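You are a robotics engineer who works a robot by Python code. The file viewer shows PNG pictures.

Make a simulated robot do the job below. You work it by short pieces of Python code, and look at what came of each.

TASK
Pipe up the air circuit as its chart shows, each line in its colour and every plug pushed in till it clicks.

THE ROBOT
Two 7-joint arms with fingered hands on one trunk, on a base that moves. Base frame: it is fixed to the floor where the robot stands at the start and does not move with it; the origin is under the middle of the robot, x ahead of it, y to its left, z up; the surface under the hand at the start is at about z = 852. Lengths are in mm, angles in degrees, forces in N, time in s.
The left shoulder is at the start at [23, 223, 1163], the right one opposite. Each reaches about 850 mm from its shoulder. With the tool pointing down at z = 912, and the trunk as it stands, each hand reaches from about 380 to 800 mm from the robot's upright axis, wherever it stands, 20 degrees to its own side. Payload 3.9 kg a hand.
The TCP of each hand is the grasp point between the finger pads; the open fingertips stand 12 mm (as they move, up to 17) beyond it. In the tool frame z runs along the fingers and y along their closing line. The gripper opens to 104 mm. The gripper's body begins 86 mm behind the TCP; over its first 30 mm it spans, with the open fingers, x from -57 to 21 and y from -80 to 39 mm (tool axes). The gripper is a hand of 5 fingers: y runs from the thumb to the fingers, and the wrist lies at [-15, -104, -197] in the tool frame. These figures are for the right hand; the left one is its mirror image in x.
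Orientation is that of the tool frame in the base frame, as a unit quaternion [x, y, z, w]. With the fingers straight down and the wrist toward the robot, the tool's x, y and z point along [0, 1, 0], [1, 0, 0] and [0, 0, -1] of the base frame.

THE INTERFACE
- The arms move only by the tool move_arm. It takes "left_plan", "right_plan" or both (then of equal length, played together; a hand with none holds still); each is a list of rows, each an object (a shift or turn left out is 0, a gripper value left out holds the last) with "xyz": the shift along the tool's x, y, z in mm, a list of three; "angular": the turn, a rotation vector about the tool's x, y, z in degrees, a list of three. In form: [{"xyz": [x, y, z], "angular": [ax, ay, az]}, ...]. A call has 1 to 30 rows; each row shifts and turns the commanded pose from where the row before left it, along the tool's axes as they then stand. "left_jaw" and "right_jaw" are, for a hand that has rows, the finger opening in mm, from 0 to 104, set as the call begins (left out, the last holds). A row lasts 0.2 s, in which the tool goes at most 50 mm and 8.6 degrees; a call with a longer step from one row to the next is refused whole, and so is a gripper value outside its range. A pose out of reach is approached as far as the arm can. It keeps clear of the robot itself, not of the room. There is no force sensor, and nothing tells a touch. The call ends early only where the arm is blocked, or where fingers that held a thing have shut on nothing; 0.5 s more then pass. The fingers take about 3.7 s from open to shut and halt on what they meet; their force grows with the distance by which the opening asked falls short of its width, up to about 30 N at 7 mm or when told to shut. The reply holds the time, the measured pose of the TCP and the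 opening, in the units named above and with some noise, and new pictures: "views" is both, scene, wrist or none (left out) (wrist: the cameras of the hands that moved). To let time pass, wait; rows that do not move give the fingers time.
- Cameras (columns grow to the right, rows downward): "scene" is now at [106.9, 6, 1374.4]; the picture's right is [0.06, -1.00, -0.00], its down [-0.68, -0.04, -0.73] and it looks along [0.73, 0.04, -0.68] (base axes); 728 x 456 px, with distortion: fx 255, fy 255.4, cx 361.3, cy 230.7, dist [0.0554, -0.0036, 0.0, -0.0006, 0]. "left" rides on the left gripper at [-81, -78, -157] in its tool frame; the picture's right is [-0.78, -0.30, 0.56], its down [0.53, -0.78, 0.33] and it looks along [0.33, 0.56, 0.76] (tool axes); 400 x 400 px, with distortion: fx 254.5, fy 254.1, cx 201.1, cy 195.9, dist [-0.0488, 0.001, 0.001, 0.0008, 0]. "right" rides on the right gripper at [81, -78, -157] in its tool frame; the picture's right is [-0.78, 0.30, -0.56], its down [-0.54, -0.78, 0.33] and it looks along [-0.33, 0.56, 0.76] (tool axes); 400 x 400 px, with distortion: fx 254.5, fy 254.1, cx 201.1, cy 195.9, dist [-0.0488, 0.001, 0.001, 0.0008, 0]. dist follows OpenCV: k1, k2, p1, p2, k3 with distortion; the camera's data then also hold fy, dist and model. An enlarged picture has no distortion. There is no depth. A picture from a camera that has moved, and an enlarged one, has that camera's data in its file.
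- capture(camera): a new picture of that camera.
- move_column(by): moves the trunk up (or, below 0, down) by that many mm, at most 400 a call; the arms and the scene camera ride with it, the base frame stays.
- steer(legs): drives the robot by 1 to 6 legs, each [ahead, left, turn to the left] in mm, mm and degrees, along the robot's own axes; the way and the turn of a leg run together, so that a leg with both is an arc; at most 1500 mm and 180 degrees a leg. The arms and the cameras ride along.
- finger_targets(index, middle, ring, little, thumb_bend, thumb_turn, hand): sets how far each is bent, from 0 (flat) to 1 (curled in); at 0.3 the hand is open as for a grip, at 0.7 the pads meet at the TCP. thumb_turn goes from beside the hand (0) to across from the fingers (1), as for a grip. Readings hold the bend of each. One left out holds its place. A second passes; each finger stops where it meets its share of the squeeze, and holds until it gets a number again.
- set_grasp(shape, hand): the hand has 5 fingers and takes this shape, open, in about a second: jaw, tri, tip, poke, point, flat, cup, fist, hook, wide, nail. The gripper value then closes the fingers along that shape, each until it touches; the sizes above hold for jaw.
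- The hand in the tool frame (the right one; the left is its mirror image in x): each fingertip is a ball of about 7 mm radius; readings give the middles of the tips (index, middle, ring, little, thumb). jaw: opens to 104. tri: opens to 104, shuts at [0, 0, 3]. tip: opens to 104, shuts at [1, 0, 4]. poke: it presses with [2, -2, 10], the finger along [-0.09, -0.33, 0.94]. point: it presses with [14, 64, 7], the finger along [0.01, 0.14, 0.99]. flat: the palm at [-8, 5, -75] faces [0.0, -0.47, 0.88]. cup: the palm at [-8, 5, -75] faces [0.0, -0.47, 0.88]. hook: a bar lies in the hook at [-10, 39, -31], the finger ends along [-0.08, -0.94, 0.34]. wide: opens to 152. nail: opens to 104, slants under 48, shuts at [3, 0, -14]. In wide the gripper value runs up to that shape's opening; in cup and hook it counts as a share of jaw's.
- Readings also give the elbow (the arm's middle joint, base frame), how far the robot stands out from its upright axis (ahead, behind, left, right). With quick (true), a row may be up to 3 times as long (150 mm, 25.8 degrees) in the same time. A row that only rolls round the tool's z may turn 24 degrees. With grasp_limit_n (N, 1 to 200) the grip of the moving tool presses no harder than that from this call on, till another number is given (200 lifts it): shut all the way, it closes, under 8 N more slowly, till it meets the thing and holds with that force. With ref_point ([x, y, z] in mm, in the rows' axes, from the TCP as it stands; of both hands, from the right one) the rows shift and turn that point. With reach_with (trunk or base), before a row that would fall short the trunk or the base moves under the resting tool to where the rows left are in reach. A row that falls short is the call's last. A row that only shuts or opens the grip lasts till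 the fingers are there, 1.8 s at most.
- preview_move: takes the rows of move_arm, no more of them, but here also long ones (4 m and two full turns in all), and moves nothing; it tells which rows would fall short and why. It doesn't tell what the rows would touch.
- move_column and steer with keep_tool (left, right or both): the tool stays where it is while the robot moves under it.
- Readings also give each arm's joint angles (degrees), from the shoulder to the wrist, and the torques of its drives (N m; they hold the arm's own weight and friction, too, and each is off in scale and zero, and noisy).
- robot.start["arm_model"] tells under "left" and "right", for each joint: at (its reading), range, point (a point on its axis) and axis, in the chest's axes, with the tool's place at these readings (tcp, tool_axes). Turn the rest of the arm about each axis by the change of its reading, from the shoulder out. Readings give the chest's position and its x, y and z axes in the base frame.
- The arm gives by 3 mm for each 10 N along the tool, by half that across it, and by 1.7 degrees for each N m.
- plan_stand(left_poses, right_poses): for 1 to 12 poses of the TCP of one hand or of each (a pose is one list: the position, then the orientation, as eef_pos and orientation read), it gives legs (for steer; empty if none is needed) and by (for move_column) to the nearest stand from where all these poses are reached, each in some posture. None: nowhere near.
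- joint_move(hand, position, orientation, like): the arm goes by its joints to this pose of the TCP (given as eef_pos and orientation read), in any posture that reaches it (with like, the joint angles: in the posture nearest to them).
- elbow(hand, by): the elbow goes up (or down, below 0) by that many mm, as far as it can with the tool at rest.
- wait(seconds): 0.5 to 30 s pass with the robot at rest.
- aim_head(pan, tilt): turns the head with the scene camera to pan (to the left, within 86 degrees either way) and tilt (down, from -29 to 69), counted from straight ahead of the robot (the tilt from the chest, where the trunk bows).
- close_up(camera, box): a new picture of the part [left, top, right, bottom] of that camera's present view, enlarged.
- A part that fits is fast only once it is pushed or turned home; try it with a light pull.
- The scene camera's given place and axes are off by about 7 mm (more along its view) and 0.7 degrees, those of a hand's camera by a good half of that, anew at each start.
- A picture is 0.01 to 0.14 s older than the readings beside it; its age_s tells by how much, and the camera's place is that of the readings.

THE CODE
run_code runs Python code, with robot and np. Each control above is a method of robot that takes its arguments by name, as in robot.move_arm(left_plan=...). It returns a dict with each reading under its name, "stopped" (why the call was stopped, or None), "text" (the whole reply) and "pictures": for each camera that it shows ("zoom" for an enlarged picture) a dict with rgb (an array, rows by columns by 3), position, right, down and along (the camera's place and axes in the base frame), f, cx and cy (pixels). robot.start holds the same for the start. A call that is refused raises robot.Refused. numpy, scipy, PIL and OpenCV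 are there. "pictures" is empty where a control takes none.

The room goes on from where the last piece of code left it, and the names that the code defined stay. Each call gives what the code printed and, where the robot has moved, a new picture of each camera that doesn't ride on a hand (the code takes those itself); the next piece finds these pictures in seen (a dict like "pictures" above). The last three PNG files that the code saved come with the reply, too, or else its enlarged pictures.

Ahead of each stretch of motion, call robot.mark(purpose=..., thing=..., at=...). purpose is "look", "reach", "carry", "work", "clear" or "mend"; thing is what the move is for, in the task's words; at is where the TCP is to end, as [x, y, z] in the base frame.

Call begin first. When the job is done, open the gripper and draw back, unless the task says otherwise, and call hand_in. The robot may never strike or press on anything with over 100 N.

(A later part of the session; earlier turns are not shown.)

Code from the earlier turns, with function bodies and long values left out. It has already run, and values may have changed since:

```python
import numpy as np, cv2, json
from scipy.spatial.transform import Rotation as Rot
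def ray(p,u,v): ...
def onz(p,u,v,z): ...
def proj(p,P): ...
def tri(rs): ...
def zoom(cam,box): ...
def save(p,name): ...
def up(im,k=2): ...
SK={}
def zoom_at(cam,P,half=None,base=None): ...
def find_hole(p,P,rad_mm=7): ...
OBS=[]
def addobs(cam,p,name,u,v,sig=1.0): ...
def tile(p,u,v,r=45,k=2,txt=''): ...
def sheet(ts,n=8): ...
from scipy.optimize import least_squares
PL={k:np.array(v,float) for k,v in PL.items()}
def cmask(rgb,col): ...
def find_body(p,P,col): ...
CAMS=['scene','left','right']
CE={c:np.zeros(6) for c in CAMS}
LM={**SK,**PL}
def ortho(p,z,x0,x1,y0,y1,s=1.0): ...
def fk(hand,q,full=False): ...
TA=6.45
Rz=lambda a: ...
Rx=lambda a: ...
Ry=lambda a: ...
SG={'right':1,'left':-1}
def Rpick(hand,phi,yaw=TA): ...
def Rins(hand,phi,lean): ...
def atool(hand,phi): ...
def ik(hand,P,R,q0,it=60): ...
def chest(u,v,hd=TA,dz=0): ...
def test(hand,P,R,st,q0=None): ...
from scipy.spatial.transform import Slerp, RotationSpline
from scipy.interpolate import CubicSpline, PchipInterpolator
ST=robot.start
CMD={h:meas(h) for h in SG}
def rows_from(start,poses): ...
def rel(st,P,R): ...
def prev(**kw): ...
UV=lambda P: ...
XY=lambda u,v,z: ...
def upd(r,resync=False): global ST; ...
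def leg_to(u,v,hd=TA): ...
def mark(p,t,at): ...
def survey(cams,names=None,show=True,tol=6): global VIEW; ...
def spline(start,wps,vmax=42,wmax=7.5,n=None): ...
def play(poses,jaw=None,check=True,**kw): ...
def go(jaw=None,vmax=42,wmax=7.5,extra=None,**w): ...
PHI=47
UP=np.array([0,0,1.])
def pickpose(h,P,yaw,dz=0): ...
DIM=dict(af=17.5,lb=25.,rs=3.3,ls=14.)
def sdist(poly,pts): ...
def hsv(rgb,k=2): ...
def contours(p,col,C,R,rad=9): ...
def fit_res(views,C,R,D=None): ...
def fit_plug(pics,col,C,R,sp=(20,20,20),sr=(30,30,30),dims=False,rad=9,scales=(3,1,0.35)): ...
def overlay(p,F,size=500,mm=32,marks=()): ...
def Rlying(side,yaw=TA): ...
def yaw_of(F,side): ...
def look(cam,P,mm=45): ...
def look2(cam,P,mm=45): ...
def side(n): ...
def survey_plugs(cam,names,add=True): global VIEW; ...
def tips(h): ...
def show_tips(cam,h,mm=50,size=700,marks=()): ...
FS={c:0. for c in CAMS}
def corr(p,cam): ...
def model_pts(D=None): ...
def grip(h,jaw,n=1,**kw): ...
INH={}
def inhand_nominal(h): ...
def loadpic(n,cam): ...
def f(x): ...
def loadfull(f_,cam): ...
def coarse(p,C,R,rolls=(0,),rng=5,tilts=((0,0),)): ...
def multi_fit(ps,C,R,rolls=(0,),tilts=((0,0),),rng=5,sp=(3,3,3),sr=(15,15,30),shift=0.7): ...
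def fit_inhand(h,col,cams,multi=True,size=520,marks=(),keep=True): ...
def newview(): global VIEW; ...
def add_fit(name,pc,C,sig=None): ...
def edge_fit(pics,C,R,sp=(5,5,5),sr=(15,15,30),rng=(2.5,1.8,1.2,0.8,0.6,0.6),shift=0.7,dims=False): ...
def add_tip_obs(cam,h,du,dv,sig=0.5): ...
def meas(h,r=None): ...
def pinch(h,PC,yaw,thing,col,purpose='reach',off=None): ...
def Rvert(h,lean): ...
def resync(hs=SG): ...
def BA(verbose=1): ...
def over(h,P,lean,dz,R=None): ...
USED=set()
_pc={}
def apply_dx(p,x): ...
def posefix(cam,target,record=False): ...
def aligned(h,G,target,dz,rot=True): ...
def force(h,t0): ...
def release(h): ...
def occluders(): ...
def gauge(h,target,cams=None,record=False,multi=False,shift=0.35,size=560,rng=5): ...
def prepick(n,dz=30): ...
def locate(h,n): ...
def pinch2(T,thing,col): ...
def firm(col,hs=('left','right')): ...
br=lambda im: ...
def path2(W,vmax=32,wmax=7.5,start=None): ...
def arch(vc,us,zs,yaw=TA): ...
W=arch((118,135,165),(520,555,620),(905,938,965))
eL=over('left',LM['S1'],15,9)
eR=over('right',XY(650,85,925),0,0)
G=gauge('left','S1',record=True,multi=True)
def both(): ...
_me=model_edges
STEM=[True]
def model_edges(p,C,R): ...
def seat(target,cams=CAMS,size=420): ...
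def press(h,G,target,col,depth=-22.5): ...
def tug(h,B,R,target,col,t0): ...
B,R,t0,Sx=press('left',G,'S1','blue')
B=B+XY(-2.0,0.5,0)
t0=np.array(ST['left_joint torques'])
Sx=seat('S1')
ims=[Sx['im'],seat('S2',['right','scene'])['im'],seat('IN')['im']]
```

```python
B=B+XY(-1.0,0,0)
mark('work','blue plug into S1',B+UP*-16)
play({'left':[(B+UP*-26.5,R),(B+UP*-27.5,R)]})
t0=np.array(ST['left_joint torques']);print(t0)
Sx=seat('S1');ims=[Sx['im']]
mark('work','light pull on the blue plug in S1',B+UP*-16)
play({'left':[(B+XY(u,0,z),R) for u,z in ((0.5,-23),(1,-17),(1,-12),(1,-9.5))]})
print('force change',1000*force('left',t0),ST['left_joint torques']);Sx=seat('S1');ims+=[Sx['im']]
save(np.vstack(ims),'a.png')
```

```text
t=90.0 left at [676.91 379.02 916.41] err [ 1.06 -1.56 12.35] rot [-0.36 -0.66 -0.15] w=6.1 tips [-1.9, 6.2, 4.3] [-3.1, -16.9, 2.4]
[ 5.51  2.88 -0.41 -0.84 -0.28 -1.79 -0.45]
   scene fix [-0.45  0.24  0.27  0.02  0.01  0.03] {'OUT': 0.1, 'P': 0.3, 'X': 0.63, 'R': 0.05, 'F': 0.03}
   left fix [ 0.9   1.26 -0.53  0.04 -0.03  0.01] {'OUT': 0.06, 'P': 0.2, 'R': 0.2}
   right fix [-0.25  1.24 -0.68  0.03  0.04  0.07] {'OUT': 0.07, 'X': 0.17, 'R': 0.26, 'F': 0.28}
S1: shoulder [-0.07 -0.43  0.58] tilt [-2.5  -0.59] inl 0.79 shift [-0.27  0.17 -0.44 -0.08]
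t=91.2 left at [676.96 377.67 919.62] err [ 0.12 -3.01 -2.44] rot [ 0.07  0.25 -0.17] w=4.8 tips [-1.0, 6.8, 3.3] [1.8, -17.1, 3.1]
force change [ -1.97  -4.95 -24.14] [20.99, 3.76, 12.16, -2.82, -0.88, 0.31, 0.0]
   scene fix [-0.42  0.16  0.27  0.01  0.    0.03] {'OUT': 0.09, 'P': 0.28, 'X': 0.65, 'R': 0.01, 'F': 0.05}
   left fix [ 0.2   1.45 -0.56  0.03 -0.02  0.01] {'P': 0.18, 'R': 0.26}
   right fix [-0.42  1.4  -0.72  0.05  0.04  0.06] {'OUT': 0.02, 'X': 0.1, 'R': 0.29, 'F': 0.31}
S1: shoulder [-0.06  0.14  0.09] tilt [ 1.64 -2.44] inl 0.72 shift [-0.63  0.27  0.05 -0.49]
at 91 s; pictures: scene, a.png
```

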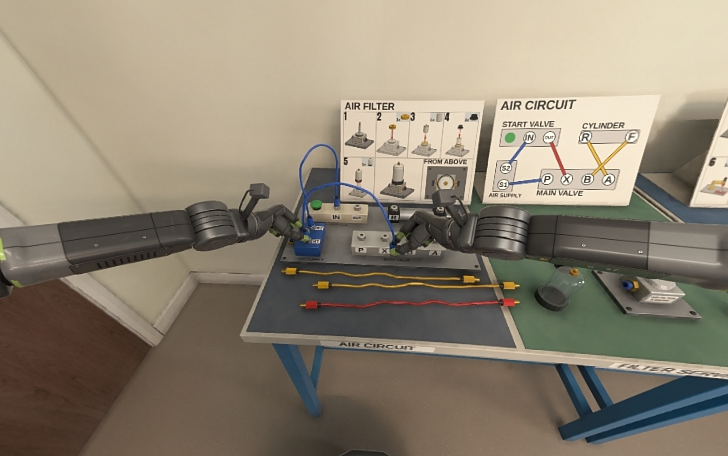

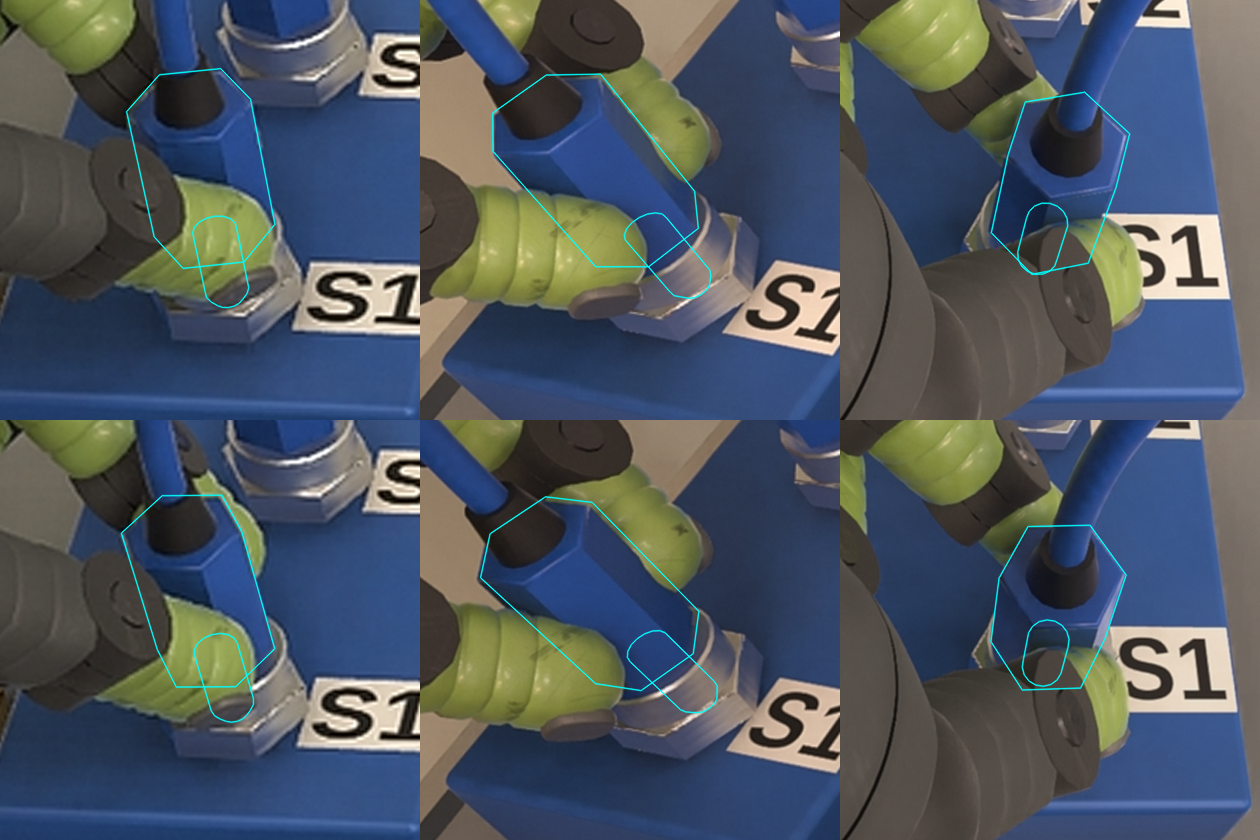

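```python
def release(h,thing='plug'):
    P,R=CMD[h];mark('clear',thing,P);T=np.array(ST[h+'_fingertips']);s=R[:,1]*(T[0,1]+T[4,1]+1)/2
    play({h:[(P-[0,0,2],R),(P-[0,0,3]+s*.3,R),(P-[0,0,3]+s*.8,R)]},{h:30});INH.pop(h,None)
def away(h,d=30,up=14):
    P,R=CMD[h];v=-R[:,2]*[1,1,0];return (P+v/np.linalg.norm(v)*d+UP*up,R)
release('left','blue plug in S1')
F=fit_inhand('right','b',['right','scene'])
eL=(XY(635,345,958),Rins('left',PHI,5));eR=over('right',LM['P'],0,9)
mark('carry','blue plug to P',eR[0])
play(path2(dict(left=[away('left'),(XY(655,345,955),eL[1]),eL],right=[(CMD['right'][0]+XY(20,18,0),eR[1]),(eR[0]+XY(-12,-12,8),eR[1]),eR]),25))
G=gauge('right','P',record=True,multi=True);save(G['im'],'a.png');both()
save(np.vstack([seat(n)['im'] for n in('S1','S2','IN')]),'c.png')
```

```text
t=92.3 left at [674.01 381.34 921.02] err [0.63 2.01 1.85] rot [ 0.08  0.12 -0.01] w=31.7 tips [0.4, 23.3, 4.2] [1.3, -24.2, 3.2]
right ['right', 'scene'] c [-2.39 -4.53  5.45] phi 44.8 skew 0.8 inl 0.77 167 shift [-1.   -0.92] 
   tips in plug frame [ 6.98  8.75 -3.42] [ -5.18 -14.    -3.21] stem tip [635.64 155.89 921.33] axis [-0.023, -0.043, -0.999]
t=94.8 left at [592.63 414.21 959.54] err [0.4  0.06 1.54] rot [-0.14 -0.02 -0.13] w=32.4 tips [0.1, 22.4, 3.7] [0.7, -24.3, 3.3]
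t=94.8 right at [713.01 238.6  946.58] err [ 0.73 -1.93  0.36] rot [-0.22 -0.1  -0.14] w=3.0 tips [2.5, 6.1, 5.3] [-0.1, -19.5, 3.5]
   left fix [ 0.35  2.89  0.02 -0.04 -0.03 -0.04] {'OUT': 0.23, 'P': 0.08, 'X': 0.66, 'B': 0.07, 'R': 0.1}
   scene fix [-1.25  0.53  1.    0.01  0.01  0.02] {'OUT': 0.21, 'P': 0.08, 'X': 0.83, 'B': 0.04, 'A': 0.07}
   right fix [-0.55  2.29  0.32  0.06  0.01  0.06] {'OUT': 0.11}
right->P: tip off (u,v,z) [ 0.9   1.31 10.12] tilt [0.43 1.13] inl [0.81, 0.81, 0.82, 0.82] shift [-0.27  0.11  0.15  0.69] c [ 0.15 -4.36  6.9 ]
S1: shoulder [-0.69  0.3   1.12] tilt [ 0.84 -2.03] inl 0.86 shift [-0.58 -0.27 -0.05  0.69]
S2: shoulder [-0.14  0.52  0.32] tilt [ 0.11 -1.94] inl 0.79 shift [-0.13 -0.3  -0.38  0.4 ]
IN: shoulder [ 0.08 -0.06  0.99] tilt [-0.79  2.63] inl 0.83 shift [ 0.03 -0.26  0.12 -0.05]
at 95 s; pictures: scene, a.png, b.png, c.png
```

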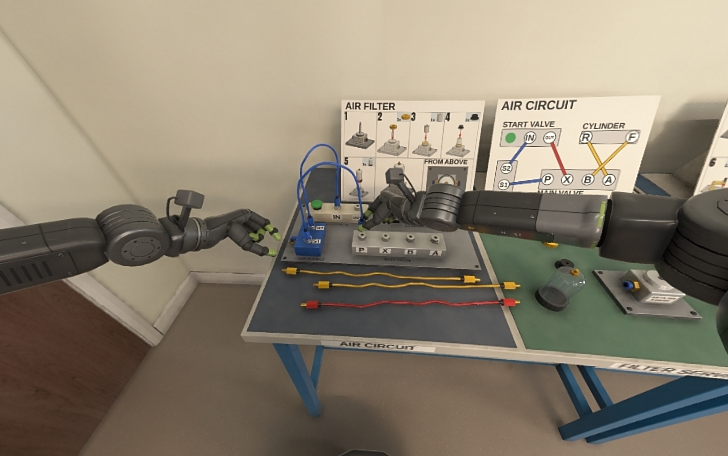

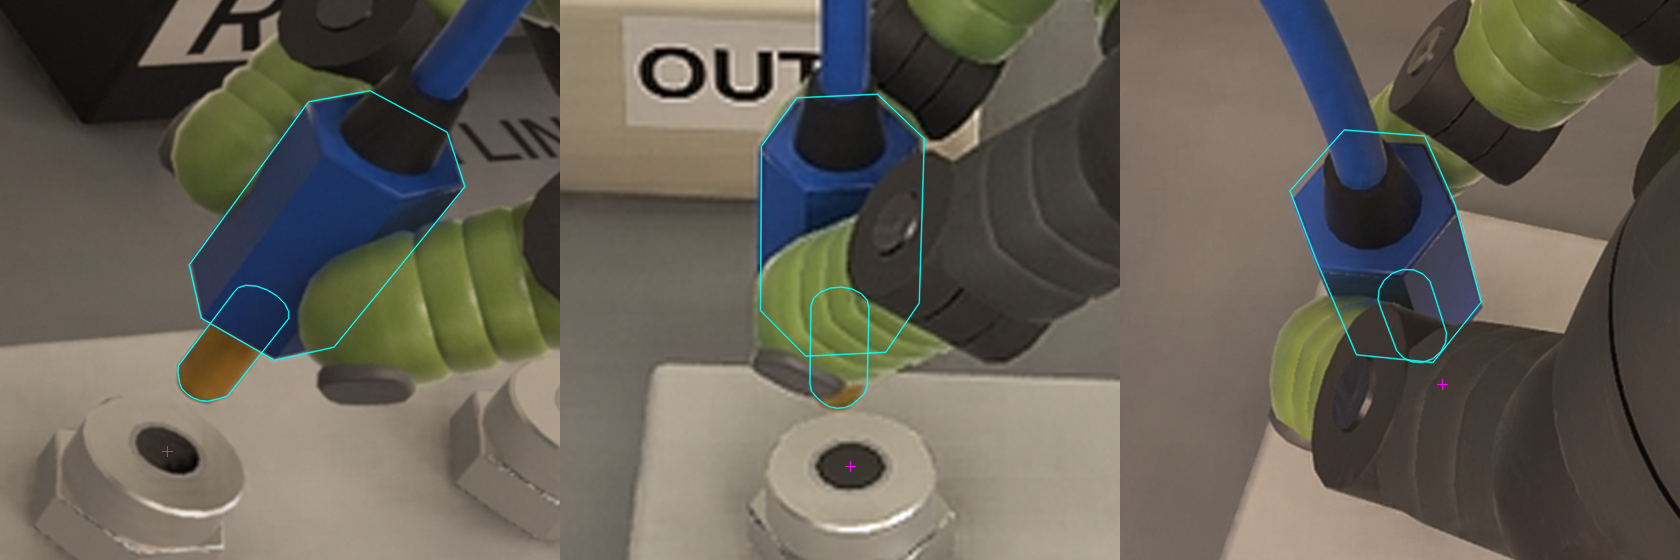

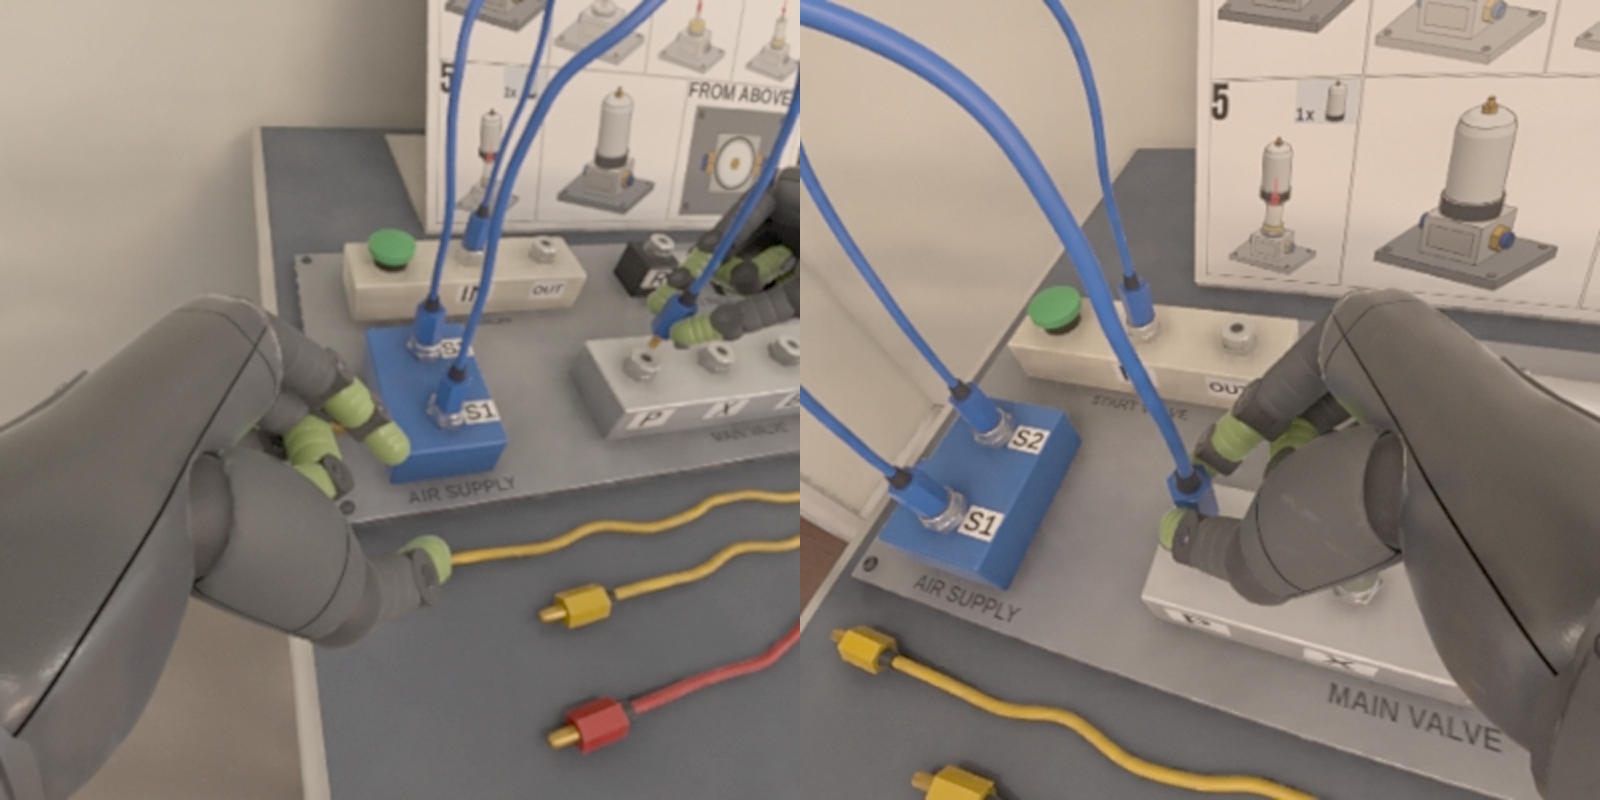

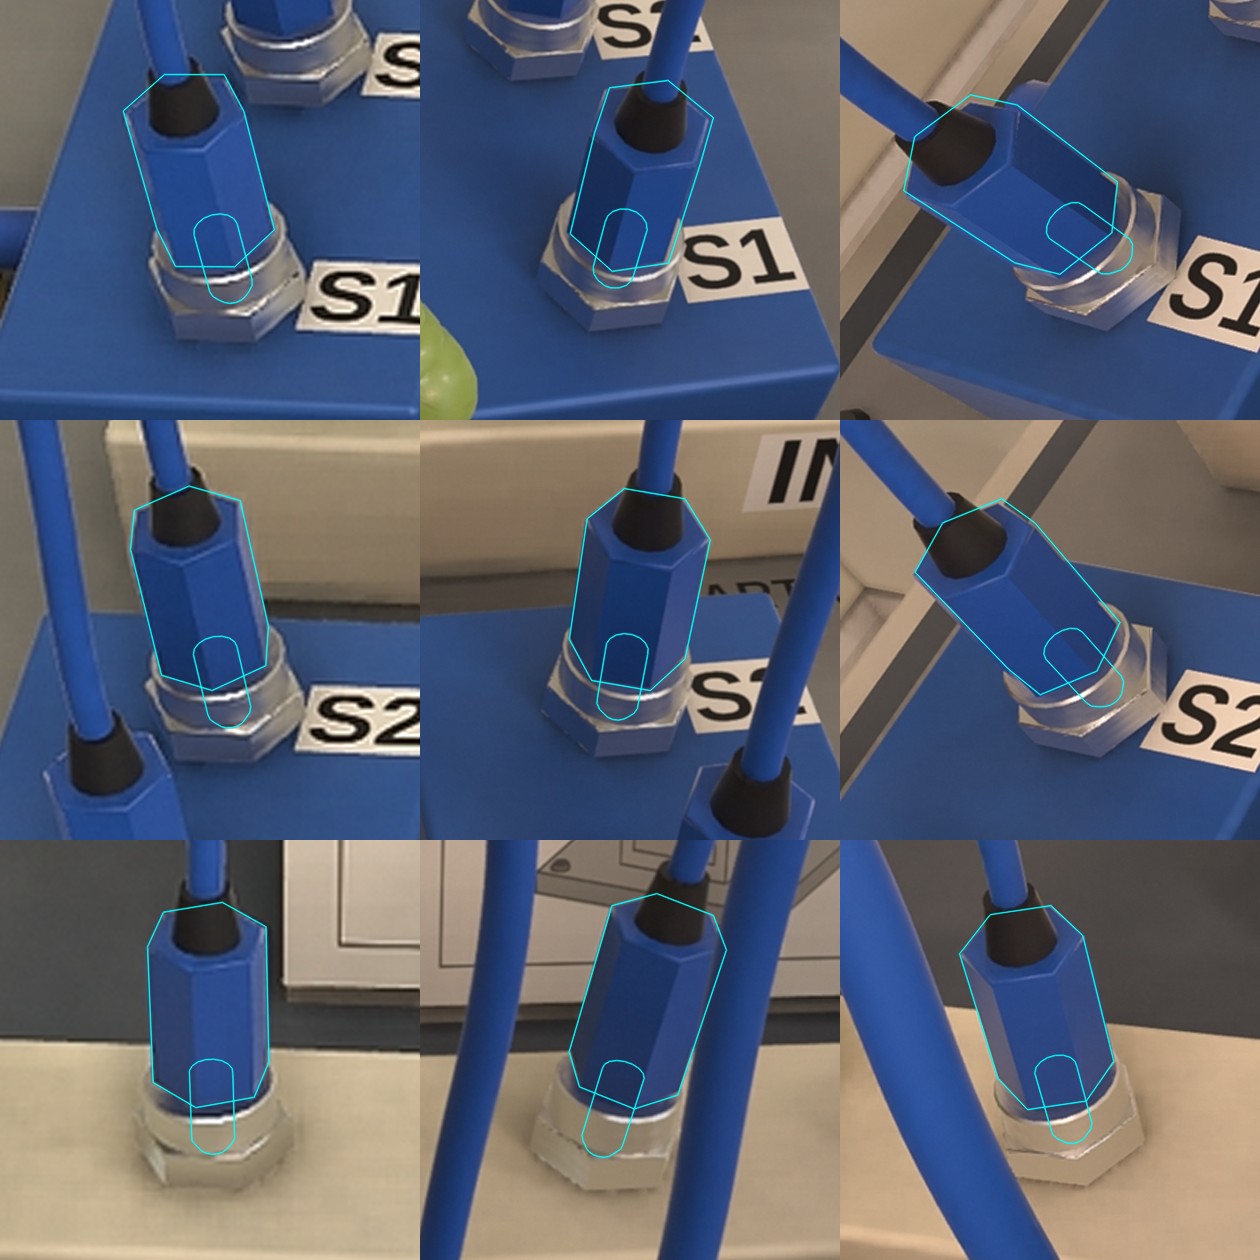

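```python
from scipy.sparse import lil_matrix
def BA(verbose=1):
    names=sorted({o['name'] for o in OBS});views=sorted({o['view'] for o in OBS})
    ni={n:i for i,n in enumerate(names)};vi={n:i for i,n in enumerate(views)}
    ci=np.array([CAMS.index(o['cam']) for o in OBS]);li=np.array([ni[o['name']] for o in OBS]);wi=np.array([vi[o['view']] for o in OBS])
    O=np.array([o['o'] for o in OBS]);RR=np.array([o['R'] for o in OBS]);XYo=np.array([o['xy'] for o in OBS]);sg=np.array([o['sig']*(0.6 if o['name'] in SK else 1) for o in OBS])*0.0005
    n=len(names)
    def f(x,raw=False):
        ce=x[:18].reshape(3,6);fs=x[18:21];P=x[21:21+3*n].reshape(-1,3);ve=x[21+3*n:].reshape(-1,6)
        e=ce[ci]+ve[wi]
        c=np.einsum('nji,nj->ni',RR,P[li]-O)-e[:,:3];c=Rot.from_rotvec(-np.radians(e[:,3:])).apply(c)
        r=(c[:,:2]/c[:,2:]*(1+fs[ci,None]/100)-XYo)
        if raw: return r*c[:,2:]
        res=[(r/sg[:,None]).ravel(),ce[0]/[4,4,10,.45,.45,.45],ce[1]/[2.2,2.2,5,.3,.3,.3],ce[2]/[2.2,2.2,5,.3,.3,.3],fs/1.0,(ve/[.7,.7,.7,.06,.06,.06]).ravel()]
        p=lambda k:P[ni[k]];ex=[]
        for g in [list(SK),list(PL)]:
            m=np.mean([p(k)[2] for k in g]);ex+=[(p(k)[2]-m)/0.25 for k in g]
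        ex.append((m-859.7)/0.7)
        return np.concatenate(res+[ex])
    x0=np.concatenate([np.concatenate([CE[c] for c in CAMS]),[FS[c] for c in CAMS],np.concatenate([LM[k] for k in names]),np.zeros(6*len(views))])
    s=least_squares(f,x0,loss='soft_l1',f_scale=2.5)
    for i,c in enumerate(CAMS): CE[c]=s.x[6*i:6*i+6];FS[c]=s.x[18+i]
    for k in names: LM[k]=s.x[21+3*ni[k]:24+3*ni[k]]
    r=f(s.x,True);_pc.clear()
    print('cost',round(s.cost,1),'n',len(OBS),'rms mm',np.sqrt((r**2).mean()).round(2),'max',np.abs(r).max().round(2))
    for i,c in enumerate(CAMS): print(c,CE[c],'f%',round(FS[c],2))
    if verbose>1: print({k:UV(LM[k]).round(1).tolist() for k in names})
    return r
BA(2)
G=gauge('right','P');ims=[cv2.resize(G['im'],(1260,420))]
assert G['inl']>0.7 and np.linalg.norm(G['off'][:2])<3
def press(h,G,target,col,depth=-24.5,N=21):
    B,R=aligned(h,G,target,0);USED.add(target);z0=G['off'][2];y=R[:,1]*[1,1,0]
    mark('work',f'{col} plug into {target}',B+UP*-13)
    pre=spline(CMD[h],[(B+UP*min(3,z0-1),R)],n=2) if z0>5 else []
    play({h:pre+[(B+UP*z,R) for z in (0.3,-3,-6,-8)]})
    play({h:[(B+UP*(-8+(depth+8)*k)-y*1.0*k,R) for k in (0.1,0.3,0.6,0.85,1)]},{h:0},grasp_limit_n=N)
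    return B,R,np.array(ST[h+'_joint torques']),seat(target)
B,R,t0,Sx=press('right',G,'P','blue');ims.append(Sx['im'])
if Sx['gap']<1:
    Sx=tug('right',B,R,'P','blue',t0);ims.append(Sx['im'])
save(np.vstack(ims),'a.png')
```

```text
cost 44.8 n 163 rms mm 0.16 max 0.88
scene [-1.83  1.19 23.12 -0.13 -0.37  0.01] f% -0.52
left [ 0.61 -1.92  9.7   0.51 -0.07  0.17] f% 0.07
right [-2.56  1.58  3.48  0.17  0.12 -0.38] f% -0.12
{'A': [731.0, -25.0, 907.0], 'B': [731.0, 37.0, 907.0], 'F': [851.2, -58.0, 906.9], 'IN': [851.1, 240.2, 907.0], 'OUT': [851.1, 180.2, 907.0], 'P': [731.0, 160.1, 906.9], 'R': [851.1, 73.0, 907.0], 'S1': [713.0, 297.2, 907.1], 'S2': [763.1, 297.3, 906.9], 'X': [731.0, 100.1, 906.9], 'b1L': [515.1, 329.4, 860.1], 'b1R': [515.3, -98.1, 859.9], 'b2L': [524.5, -182.0, 860.1], 'b2R': [547.7, -609.2, 860.1], 'rL': [554.4, 259.9, 860.1], 'rR': [587.2, -166.4, 860.1], 'y1L': [642.8, 330.0, 860.2], 'y1R': [643.0, -98.5, 860.2], 'y2L': [606.5, 243.8, 860.2], 'y2R': [630.9, -183.3, 860.2]}
   left fix [ 0.34  0.78  0.21 -0.   -0.    0.01] {'OUT': 0.03, 'P': 0.02, 'X': 0.07, 'B': 0.04, 'R': 0.06}
   scene fix [-0.31 -0.08  0.12 -0.02 -0.    0.02] {'OUT': 0.06, 'P': 0.01, 'X': 0.05, 'B': 0.08, 'A': 0.03}
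   right fix [-0.43  0.63 -0.1   0.02  0.02  0.02] {'OUT': 0.05}
right->P: tip off (u,v,z) [ 0.8   1.41 10.09] tilt [0.49 1.1 ] inl [0.78, 0.79] shift [-0.16  0.13 -0.12  0.3 ] c [-0.28 -3.69  6.  ]
t=96.5 right at [712.67 239.89 931.28] err [0.84 0.26 3.1 ] rot [ 0.46 -0.04 -0.17] w=3.9 tips [2.5, 6.1, 5.3] [1.1, -18.6, 3.2]
t=98.2 right at [712.26 239.17 924.45] err [ 1.42 -0.35 12.77] rot [ 1.01 -0.53 -0.21] w=3.8 tips [2.0, 6.8, 5.5] [3.5, -16.2, 1.7]
   scene fix [-0.1   0.04  0.05  0.    0.    0.  ] {'X': 0.03, 'B': 0.07}
   left fix [-0.4   0.74 -0.82  0.04  0.05  0.01] {'OUT': 0.1, 'R': 0.08}
   right fix [ 0.06 -0.06 -0.35  0.01  0.01 -0.02] {'OUT': 0.09, 'R': 0.13}
P: shoulder [-0.71  1.31 -0.32] tilt [-5.04  2.18] inl 0.61 shift [ 0.01  0.13 -0.25 -0.6 ]
t=99.9 right at [712.73 238.94 925.83] err [ 0.9  -0.69 -2.65] rot [ 0.08  0.09 -0.1 ] w=3.3 tips [1.5, 5.7, 5.3] [-0.6, -16.8, 2.5]
force change [ -1.99   1.88 -28.01]
   scene fix [-0.03 -0.02  0.01  0.   -0.    0.  ] {'OUT': 0.01, 'X': 0.01, 'B': 0.01}
   left fix [-0.36 -0.38 -0.29 -0.01  0.02 -0.02] {'OUT': 0.08, 'R': 0.07}
   right fix [-0.44 -0.08 -0.47 -0.01  0.02  0.  ] {'OUT': 0.04}
P: shoulder [ 0.57 -0.3   1.81] tilt [-0.92  0.56] inl 0.79 shift [ 0.38 -0.06  0.02  0.13]
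at 100 s; pictures: scene, a.png
```

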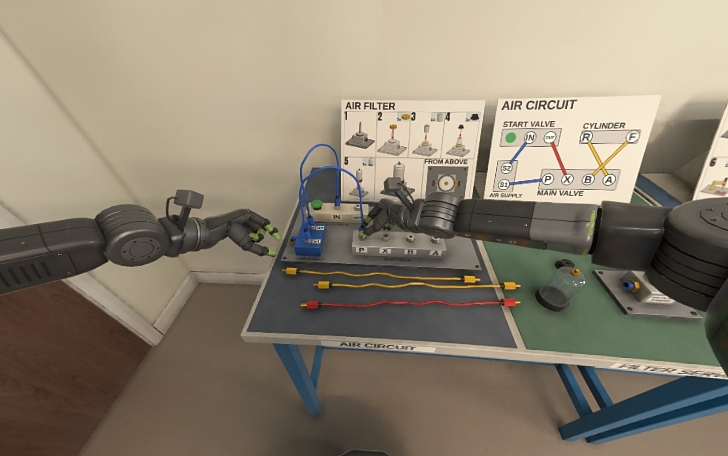

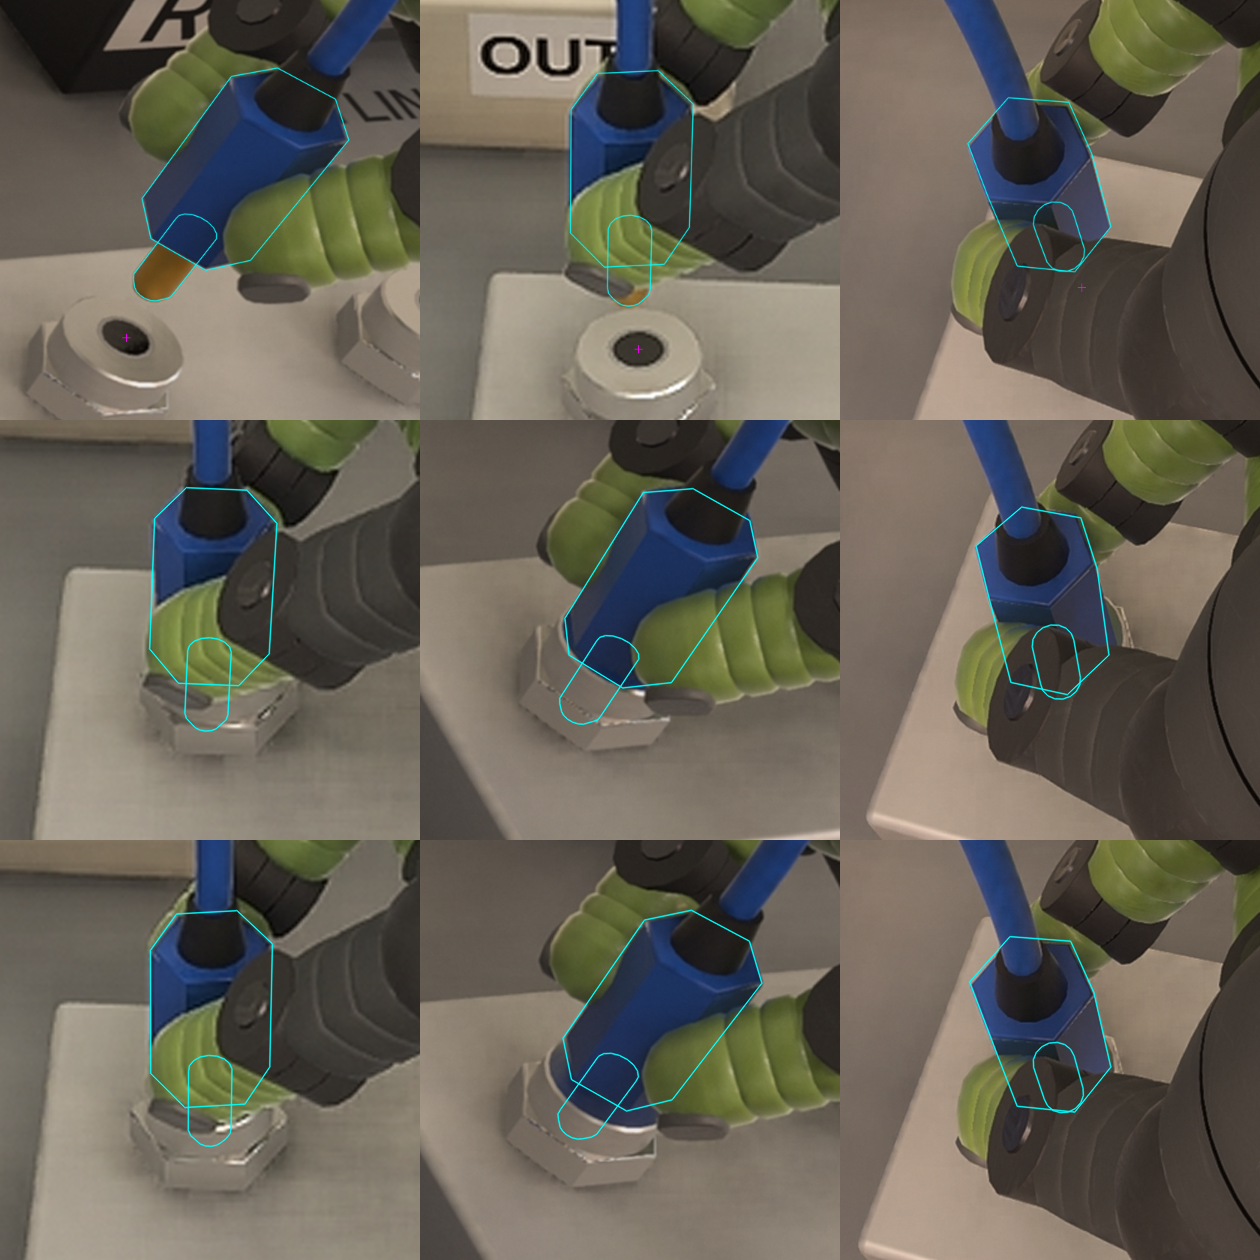

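```python
ims=[Sx['im']]
mark('work','light pull on the blue plug in P',B+UP*-11)
play({'right':[(B+UP*z,R) for z in (-6.2,-5.2)]})
print('force change',1000*force('right',t0));Sx=seat('P');ims.append(Sx['im'])
ims+=[seat(n)['im'] for n in('S1','S2','IN')]
save(np.vstack(ims[:2]),'a.png')
```

```text
t=100.9 right at [712.88 237.7  932.26] err [ 1.04 -1.93  1.28] rot [ 0.34  0.04 -0.2 ] w=3.8 tips [5.5, 7.6, 3.9] [3.0, -16.4, 2.9]
force change [ -1.28   1.25 -17.82]
   scene fix [ 0.02 -0.05  0.03 -0.01  0.01  0.01] {'OUT': 0.06, 'X': 0.04, 'B': 0.02, 'A': 0.04}
   left fix [-0.11  0.38 -0.17  0.01  0.01  0.02] {'OUT': 0.06, 'B': 0.02, 'R': 0.07}
   right fix [-0.38 -0.96 -0.83 -0.04  0.03 -0.02] {'OUT': 0.08}
P: shoulder [-1.32 -0.31 -0.81] tilt [-4.   -0.13] inl 0.41 shift [ 0.07 -0.02 -0.46 -0.03]
S1: shoulder [0.37 0.31 0.27] tilt [ 0.81 -1.96] inl 0.86 shift [ 0.2  -0.19 -0.07  0.63]
S2: shoulder [ 0.5   0.34 -0.41] tilt [ 0.1  -1.94] inl 0.75 shift [ 0.37 -0.49 -0.73 -0.09]
IN: shoulder [-0.16 -0.35 -1.1 ] tilt [-1.3   2.54] inl 0.55 shift [-0.13  0.14 -1.    1.3 ]
at 101 s; pictures: scene, a.png
```

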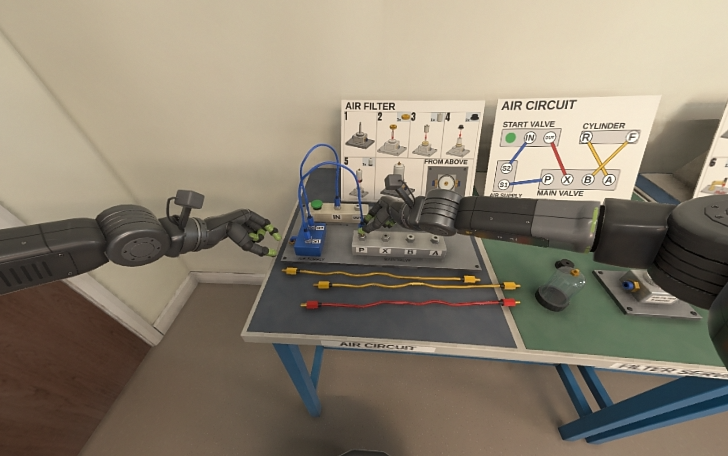

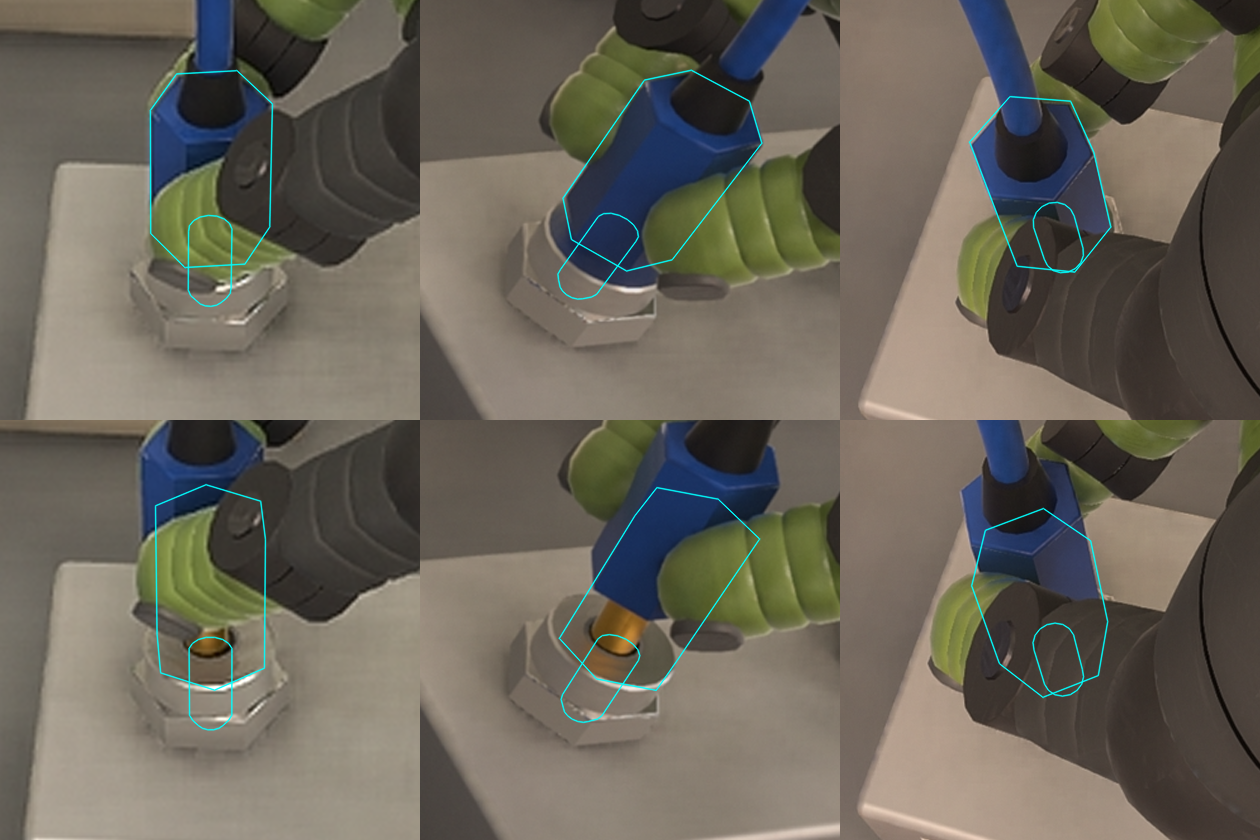

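```python
mark('mend','blue plug into P',B+UP*7)
play({'right':[(B+UP*z,R) for z in (-2,3,7)]})
USED.discard('P');tfree=np.array(ST['right_joint torques'])
G=gauge('right','P',multi=True);ims=[cv2.resize(G['im'],(1260,420))]
assert G['inl']>0.7 and np.linalg.norm(G['off'][:2])<4
B,R,t0,Sx=press('right',G,'P','blue');ims.append(Sx['im']);print('push',1000*force('right',tfree))
save(np.vstack(ims),'a.png')
```

```text
t=102.6 right at [711.65 238.52 943.35] err [-0.18 -1.11  0.17] rot [ 0.25  0.05 -0.12] w=4.5 tips [0.6, 8.5, 4.9] [4.4, -15.5, 3.2]
   left fix [-0.63  0.51 -0.21  0.   -0.02  0.04] {'OUT': 0.08, 'P': 0.02, 'X': 0.02, 'B': 0.1, 'R': 0.14}
   scene fix [-0.46  0.03  0.25 -0.01 -0.01  0.01] {'OUT': 0.12, 'P': 0.02, 'X': 0.09, 'B': 0.08, 'A': 0.08}
   right fix [ 0.1  -0.26 -0.03 -0.01 -0.   -0.01] {'OUT': 0.02}
right->P: tip off (u,v,z) [-2.91  0.78  8.51] tilt [-10.11   0.86] inl [0.84, 0.85, 0.85, 0.48] shift [-0.16  0.13 -0.18  0.26] c [ 0.25 -1.37  4.68]
t=104.3 right at [710.49 239.71 929.69] err [0.72 0.67 2.37] rot [ 0.13 -0.16  0.08] w=4.4 tips [0.6, 8.5, 4.9] [2.4, -15.9, 3.3]
t=106.0 right at [709.72 238.35 920.88] err [ 0.93 -0.57 10.06] rot [ 0.56 -0.47  0.19] w=3.1 tips [0.6, 8.5, 4.9] [4.8, -14.4, 1.9]
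   scene fix [ 0.03 -0.03 -0.05  0.    0.    0.  ] {'X': 0.01, 'F': 0.04}
   left fix [ 0.04  0.34 -0.36  0.02  0.02  0.02] {'OUT': 0.03, 'R': 0.04}
   right fix [-0.38 -0.31 -0.69 -0.02  0.03 -0.  ] {'OUT': 0.05}
P: shoulder [ 0.19  0.11 -0.54] tilt [-1.08 -1.39] inl 0.81 shift [ 0.09  0.15 -0.11 -0.09]
push [ 3.78  2.84 12.16]
at 106 s; pictures: scene, a.png
```

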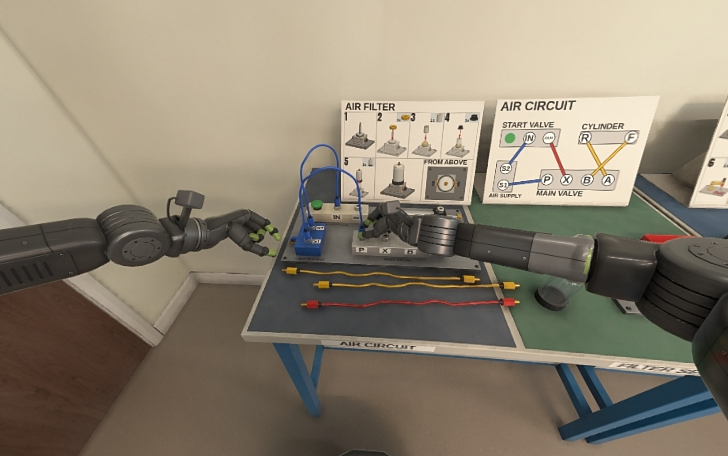

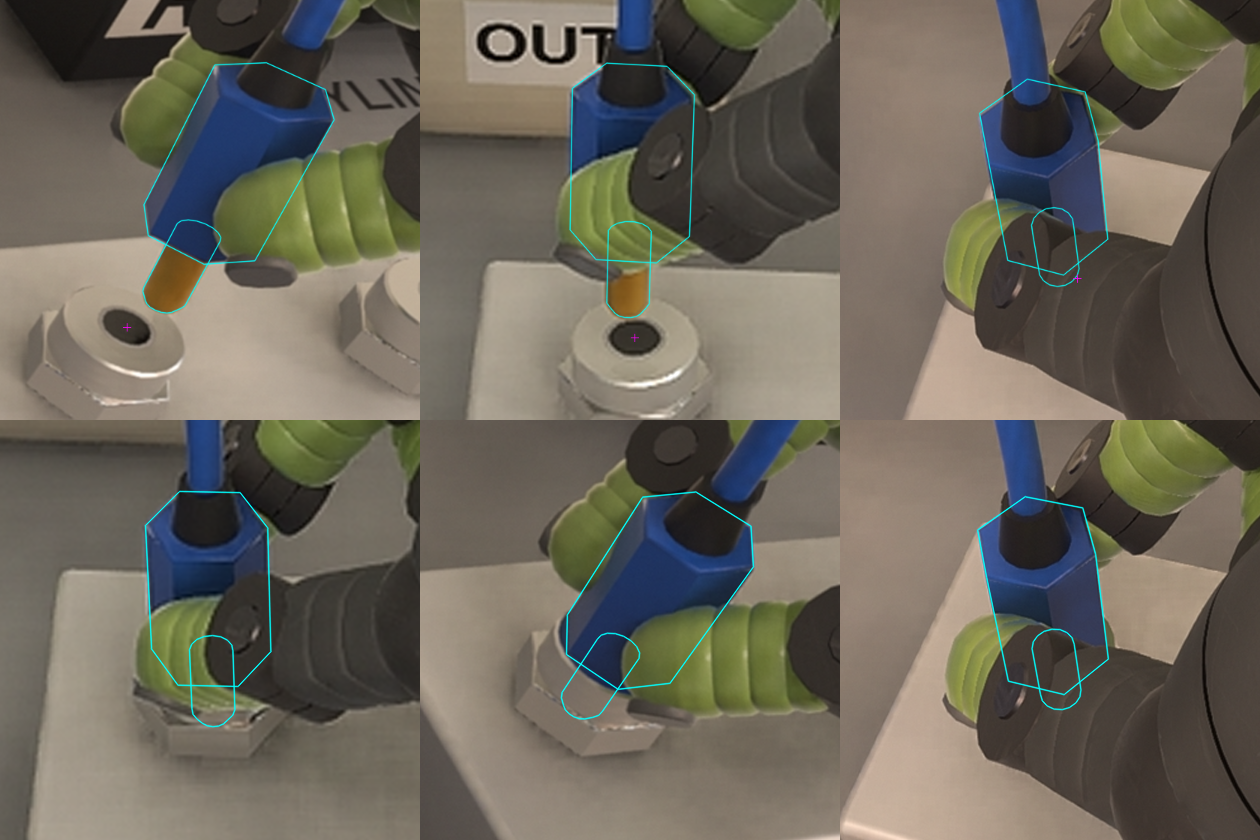

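```python
def snap(cam,target): return look(cam,LM[target]+UP*10,40)
def rise(a,b,target):
    def loc(P,mm):
        u,v=proj(a,P)[0];s=a['f']/((P-a['position'])@a['along']);r=int(mm*s);u,v=int(round(u)),int(round(v));m=int(9*s)
        A=cv2.copyMakeBorder(a['rgb'],200,200,200,200,1).astype(np.float32);Bm=cv2.copyMakeBorder(b['rgb'],200,200,200,200,1).astype(np.float32);u+=200;v+=200
        c=cv2.matchTemplate(Bm[v-r-m:v+r+m,u-r-m:u+r+m],A[v-r:v+r,u-r:u+r],cv2.TM_CCOEFF_NORMED);c4=cv2.resize(c,None,fx=8,fy=8,interpolation=cv2.INTER_CUBIC)
        j,i=np.unravel_index(c4.argmax(),c4.shape);return (np.array([i,j])+.5)/8-.5-m,c4.max()
    S=LM[target];t=a['position']-S;t[2]=0;t/=np.linalg.norm(t);w=np.cross(UP,t)
    dA,cA=loc(S+t*11-UP*11,7);dB,cB=loc(S+UP*27,7)
    J=np.stack([proj(a,S+UP*28)[0]-proj(a,S+UP*27)[0],proj(a,S+UP*27+w)[0]-proj(a,S+UP*27)[0]],1)
    d=np.linalg.solve(J,dB-dA);print(f"   {a['cam']}: rise {d[0]:.2f} side {d[1]:.2f} (corr {cA:.2f} {cB:.2f})");return d[0]
a0,a1=snap('left','P'),snap('scene','P')
mark('work','light pull on the blue plug in P',B+UP*-13)
play({'right':[(B+UP*z,R) for z in (-19,-14,-11,-9.5)]})
print('pull',1000*force('right',tfree));rise(a0,snap('left','P'),'P');rise(a1,snap('scene','P'),'P');Sx=seat('P');save(Sx['im'],'a.png')
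```

```text
t=107.3 right at [709.39 238.24 922.48] err [-0.38 -0.8  -3.34] rot [-0.15  0.14 -0.03] w=3.2 tips [1.1, 7.3, 4.7] [1.1, -16.4, 3.2]
pull [ 4.72  6.55 -9.15]
   left: rise -0.20 side 2.15 (corr 0.87 0.89)
   scene: rise -1.49 side 0.88 (corr 0.70 0.82)
   scene fix [ 0.1  -0.01 -0.11 -0.01  0.    0.  ] {'OUT': 0.03, 'X': 0.0, 'F': 0.09}
   left fix [ 0.03  0.19 -0.94  0.05  0.04  0.02] {'OUT': 0.09, 'R': 0.16}
   right fix [ 0.05  0.54  0.35  0.02 -0.01  0.02] {'OUT': 0.04}
P: shoulder [-0.01 -0.03 -0.13] tilt [2.12 0.11] inl 0.79 shift [ 0.36  0.41 -0.24  0.09]
at 107 s; pictures: scene, a.png
```

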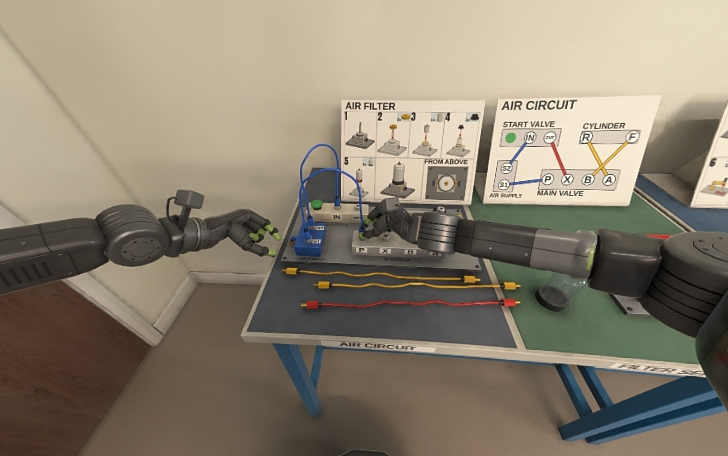

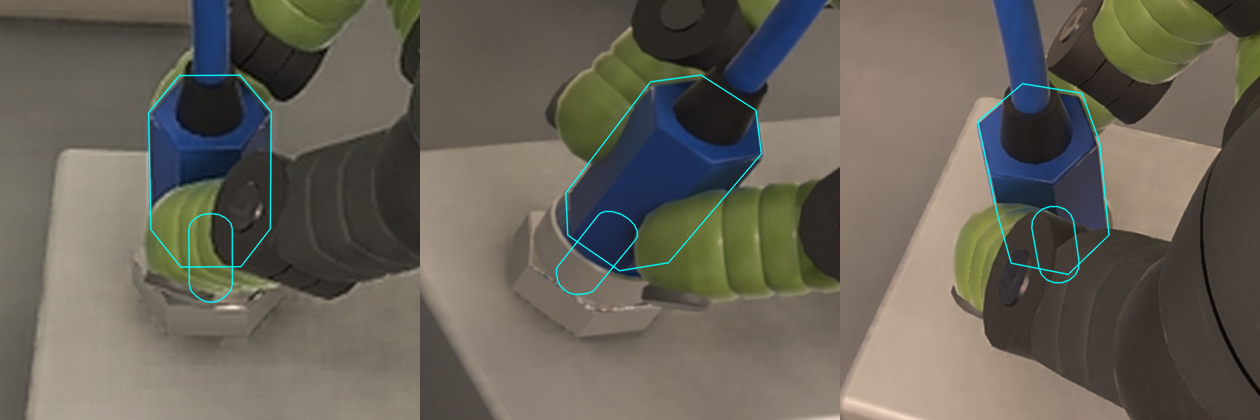

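```python
def seat(target,cams=CAMS,size=420,gaps=np.arange(-1,12,0.25)):
    ps=[]
    for cam in cams:
        p=look(cam,LM[target]+UP*10,36)
        if p is None: continue
        x,n=posefix(cam,target);p=apply_dx(p,x);p['occ']=occluders();p['nfix']=n;s=p['f']/((LM[target]-p['position'])@p['along'])
        g=cv2.GaussianBlur(np.sqrt(p['rgb'].astype(np.float32)*255),(0,0),max(1,0.4*s));p['g']=(cv2.Sobel(g,-1,1,0)/8*s,cv2.Sobel(g,-1,0,1)/8*s);ps.append(p)
    ps.sort(key=lambda p:-p['nfix']);STEM[0]=False
    try:
        cand=[]
        for roll in range(0,60,6):
          for tx,ty in [(0,0),(3,0),(-3,0),(0,3),(0,-3)]:
            R=Rx(tx)@Ry(ty)@Rz(roll)@Rx(180);C=LM[target]-R[:,2]*DIM['lb']/2;sc=0;n=0
            for p in ps:
                if not p['nfix'] and ps[0]['nfix']: continue
                P,T=model_edges(p,C,R)
                if len(P)<3: continue
                q=proj(p,P@R.T+C);t=proj(p,(P+T*.1)@R.T+C)-q;t/=np.linalg.norm(t,axis=1)[:,None]
                S=np.round(proj(p,((P@R.T+C)[None]+gaps[:,None,None]*UP).reshape(-1,3))).astype(int).reshape(len(gaps),-1,2);gx,gy=p['g'];u,v=S[...,0].clip(0,gx.shape[1]-1),S[...,1].clip(0,gx.shape[0]-1)
                a=np.linalg.norm(-gx[v,u]*t[None,:,1:]+gy[v,u]*t[None,:,:1],axis=2);b=np.linalg.norm(gx[v,u]*t[None,:,:1]+gy[v,u]*t[None,:,1:],axis=2)
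                sc=sc+np.tanh(np.maximum(a-b,0)/12).sum(1);n+=len(P)
            sc=sc/n;cand+=[(s_,C+UP*g_,R,g_) for s_,g_ in zip(sc,gaps)]
        cand.sort(key=lambda c:-c[0]);sel=cand[:2]
        for c in cand:
            if len(sel)<6 and all(abs(c[3]-s_[3])>0.9 for s_ in sel): sel.append(c)
        sh=np.array([[0.4 if p['nfix']>1 else 0.8 if p['nfix'] else 2.0]*2 for p in ps[1:]]).ravel()
        F=max([edge_fit(ps,c[1],c[2],sp=(.5,.5,3),sr=(4,4,15),shift=sh,rng=(1.8,1.2,.8,.6,.6)) for c in sel],key=lambda f:f['inl'])
    finally: STEM[0]=True
    o=UV(F['C']+F['R'][:,2]*DIM['lb']/2-LM[target]);F['gap']=o[2]
    print(f"{target}: shoulder {o} tilt {np.degrees(UV(F['R'][:,2])[:2])} inl {F['inl']:.2f} shift {F['shift']}")
    F['im']=np.hstack([overlay(p,F,size,mm=30) for p in ps]+[np.zeros((size,size,3),np.uint8)]*(3-len(ps)));return F
SS={n:seat(n) for n in('S1','S2','IN','P')}
save(np.vstack([SS[n]['im'] for n in('S1','S2','IN')]),'c.png')
```

```text
S1: shoulder [0.21 0.2  0.32] tilt [ 0.61 -1.83] inl 0.83 shift [-0.3   0.45 -0.52  0.23]
S2: shoulder [ 0.56  0.3  -0.61] tilt [ 0.23 -1.95] inl 0.80 shift [-0.09 -0.09 -0.74 -0.16]
IN: shoulder [ 0.17 -0.39  0.89] tilt [-1.13  2.46] inl 0.75 shift [-0.29 -0.24 -0.04 -0.13]
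P: shoulder [-0.12 -0.02 -0.11] tilt [1.88 0.12] inl 0.76 shift [ 0.24  0.46 -0.22  0.11]
at 107 s; pictures: c.png
```

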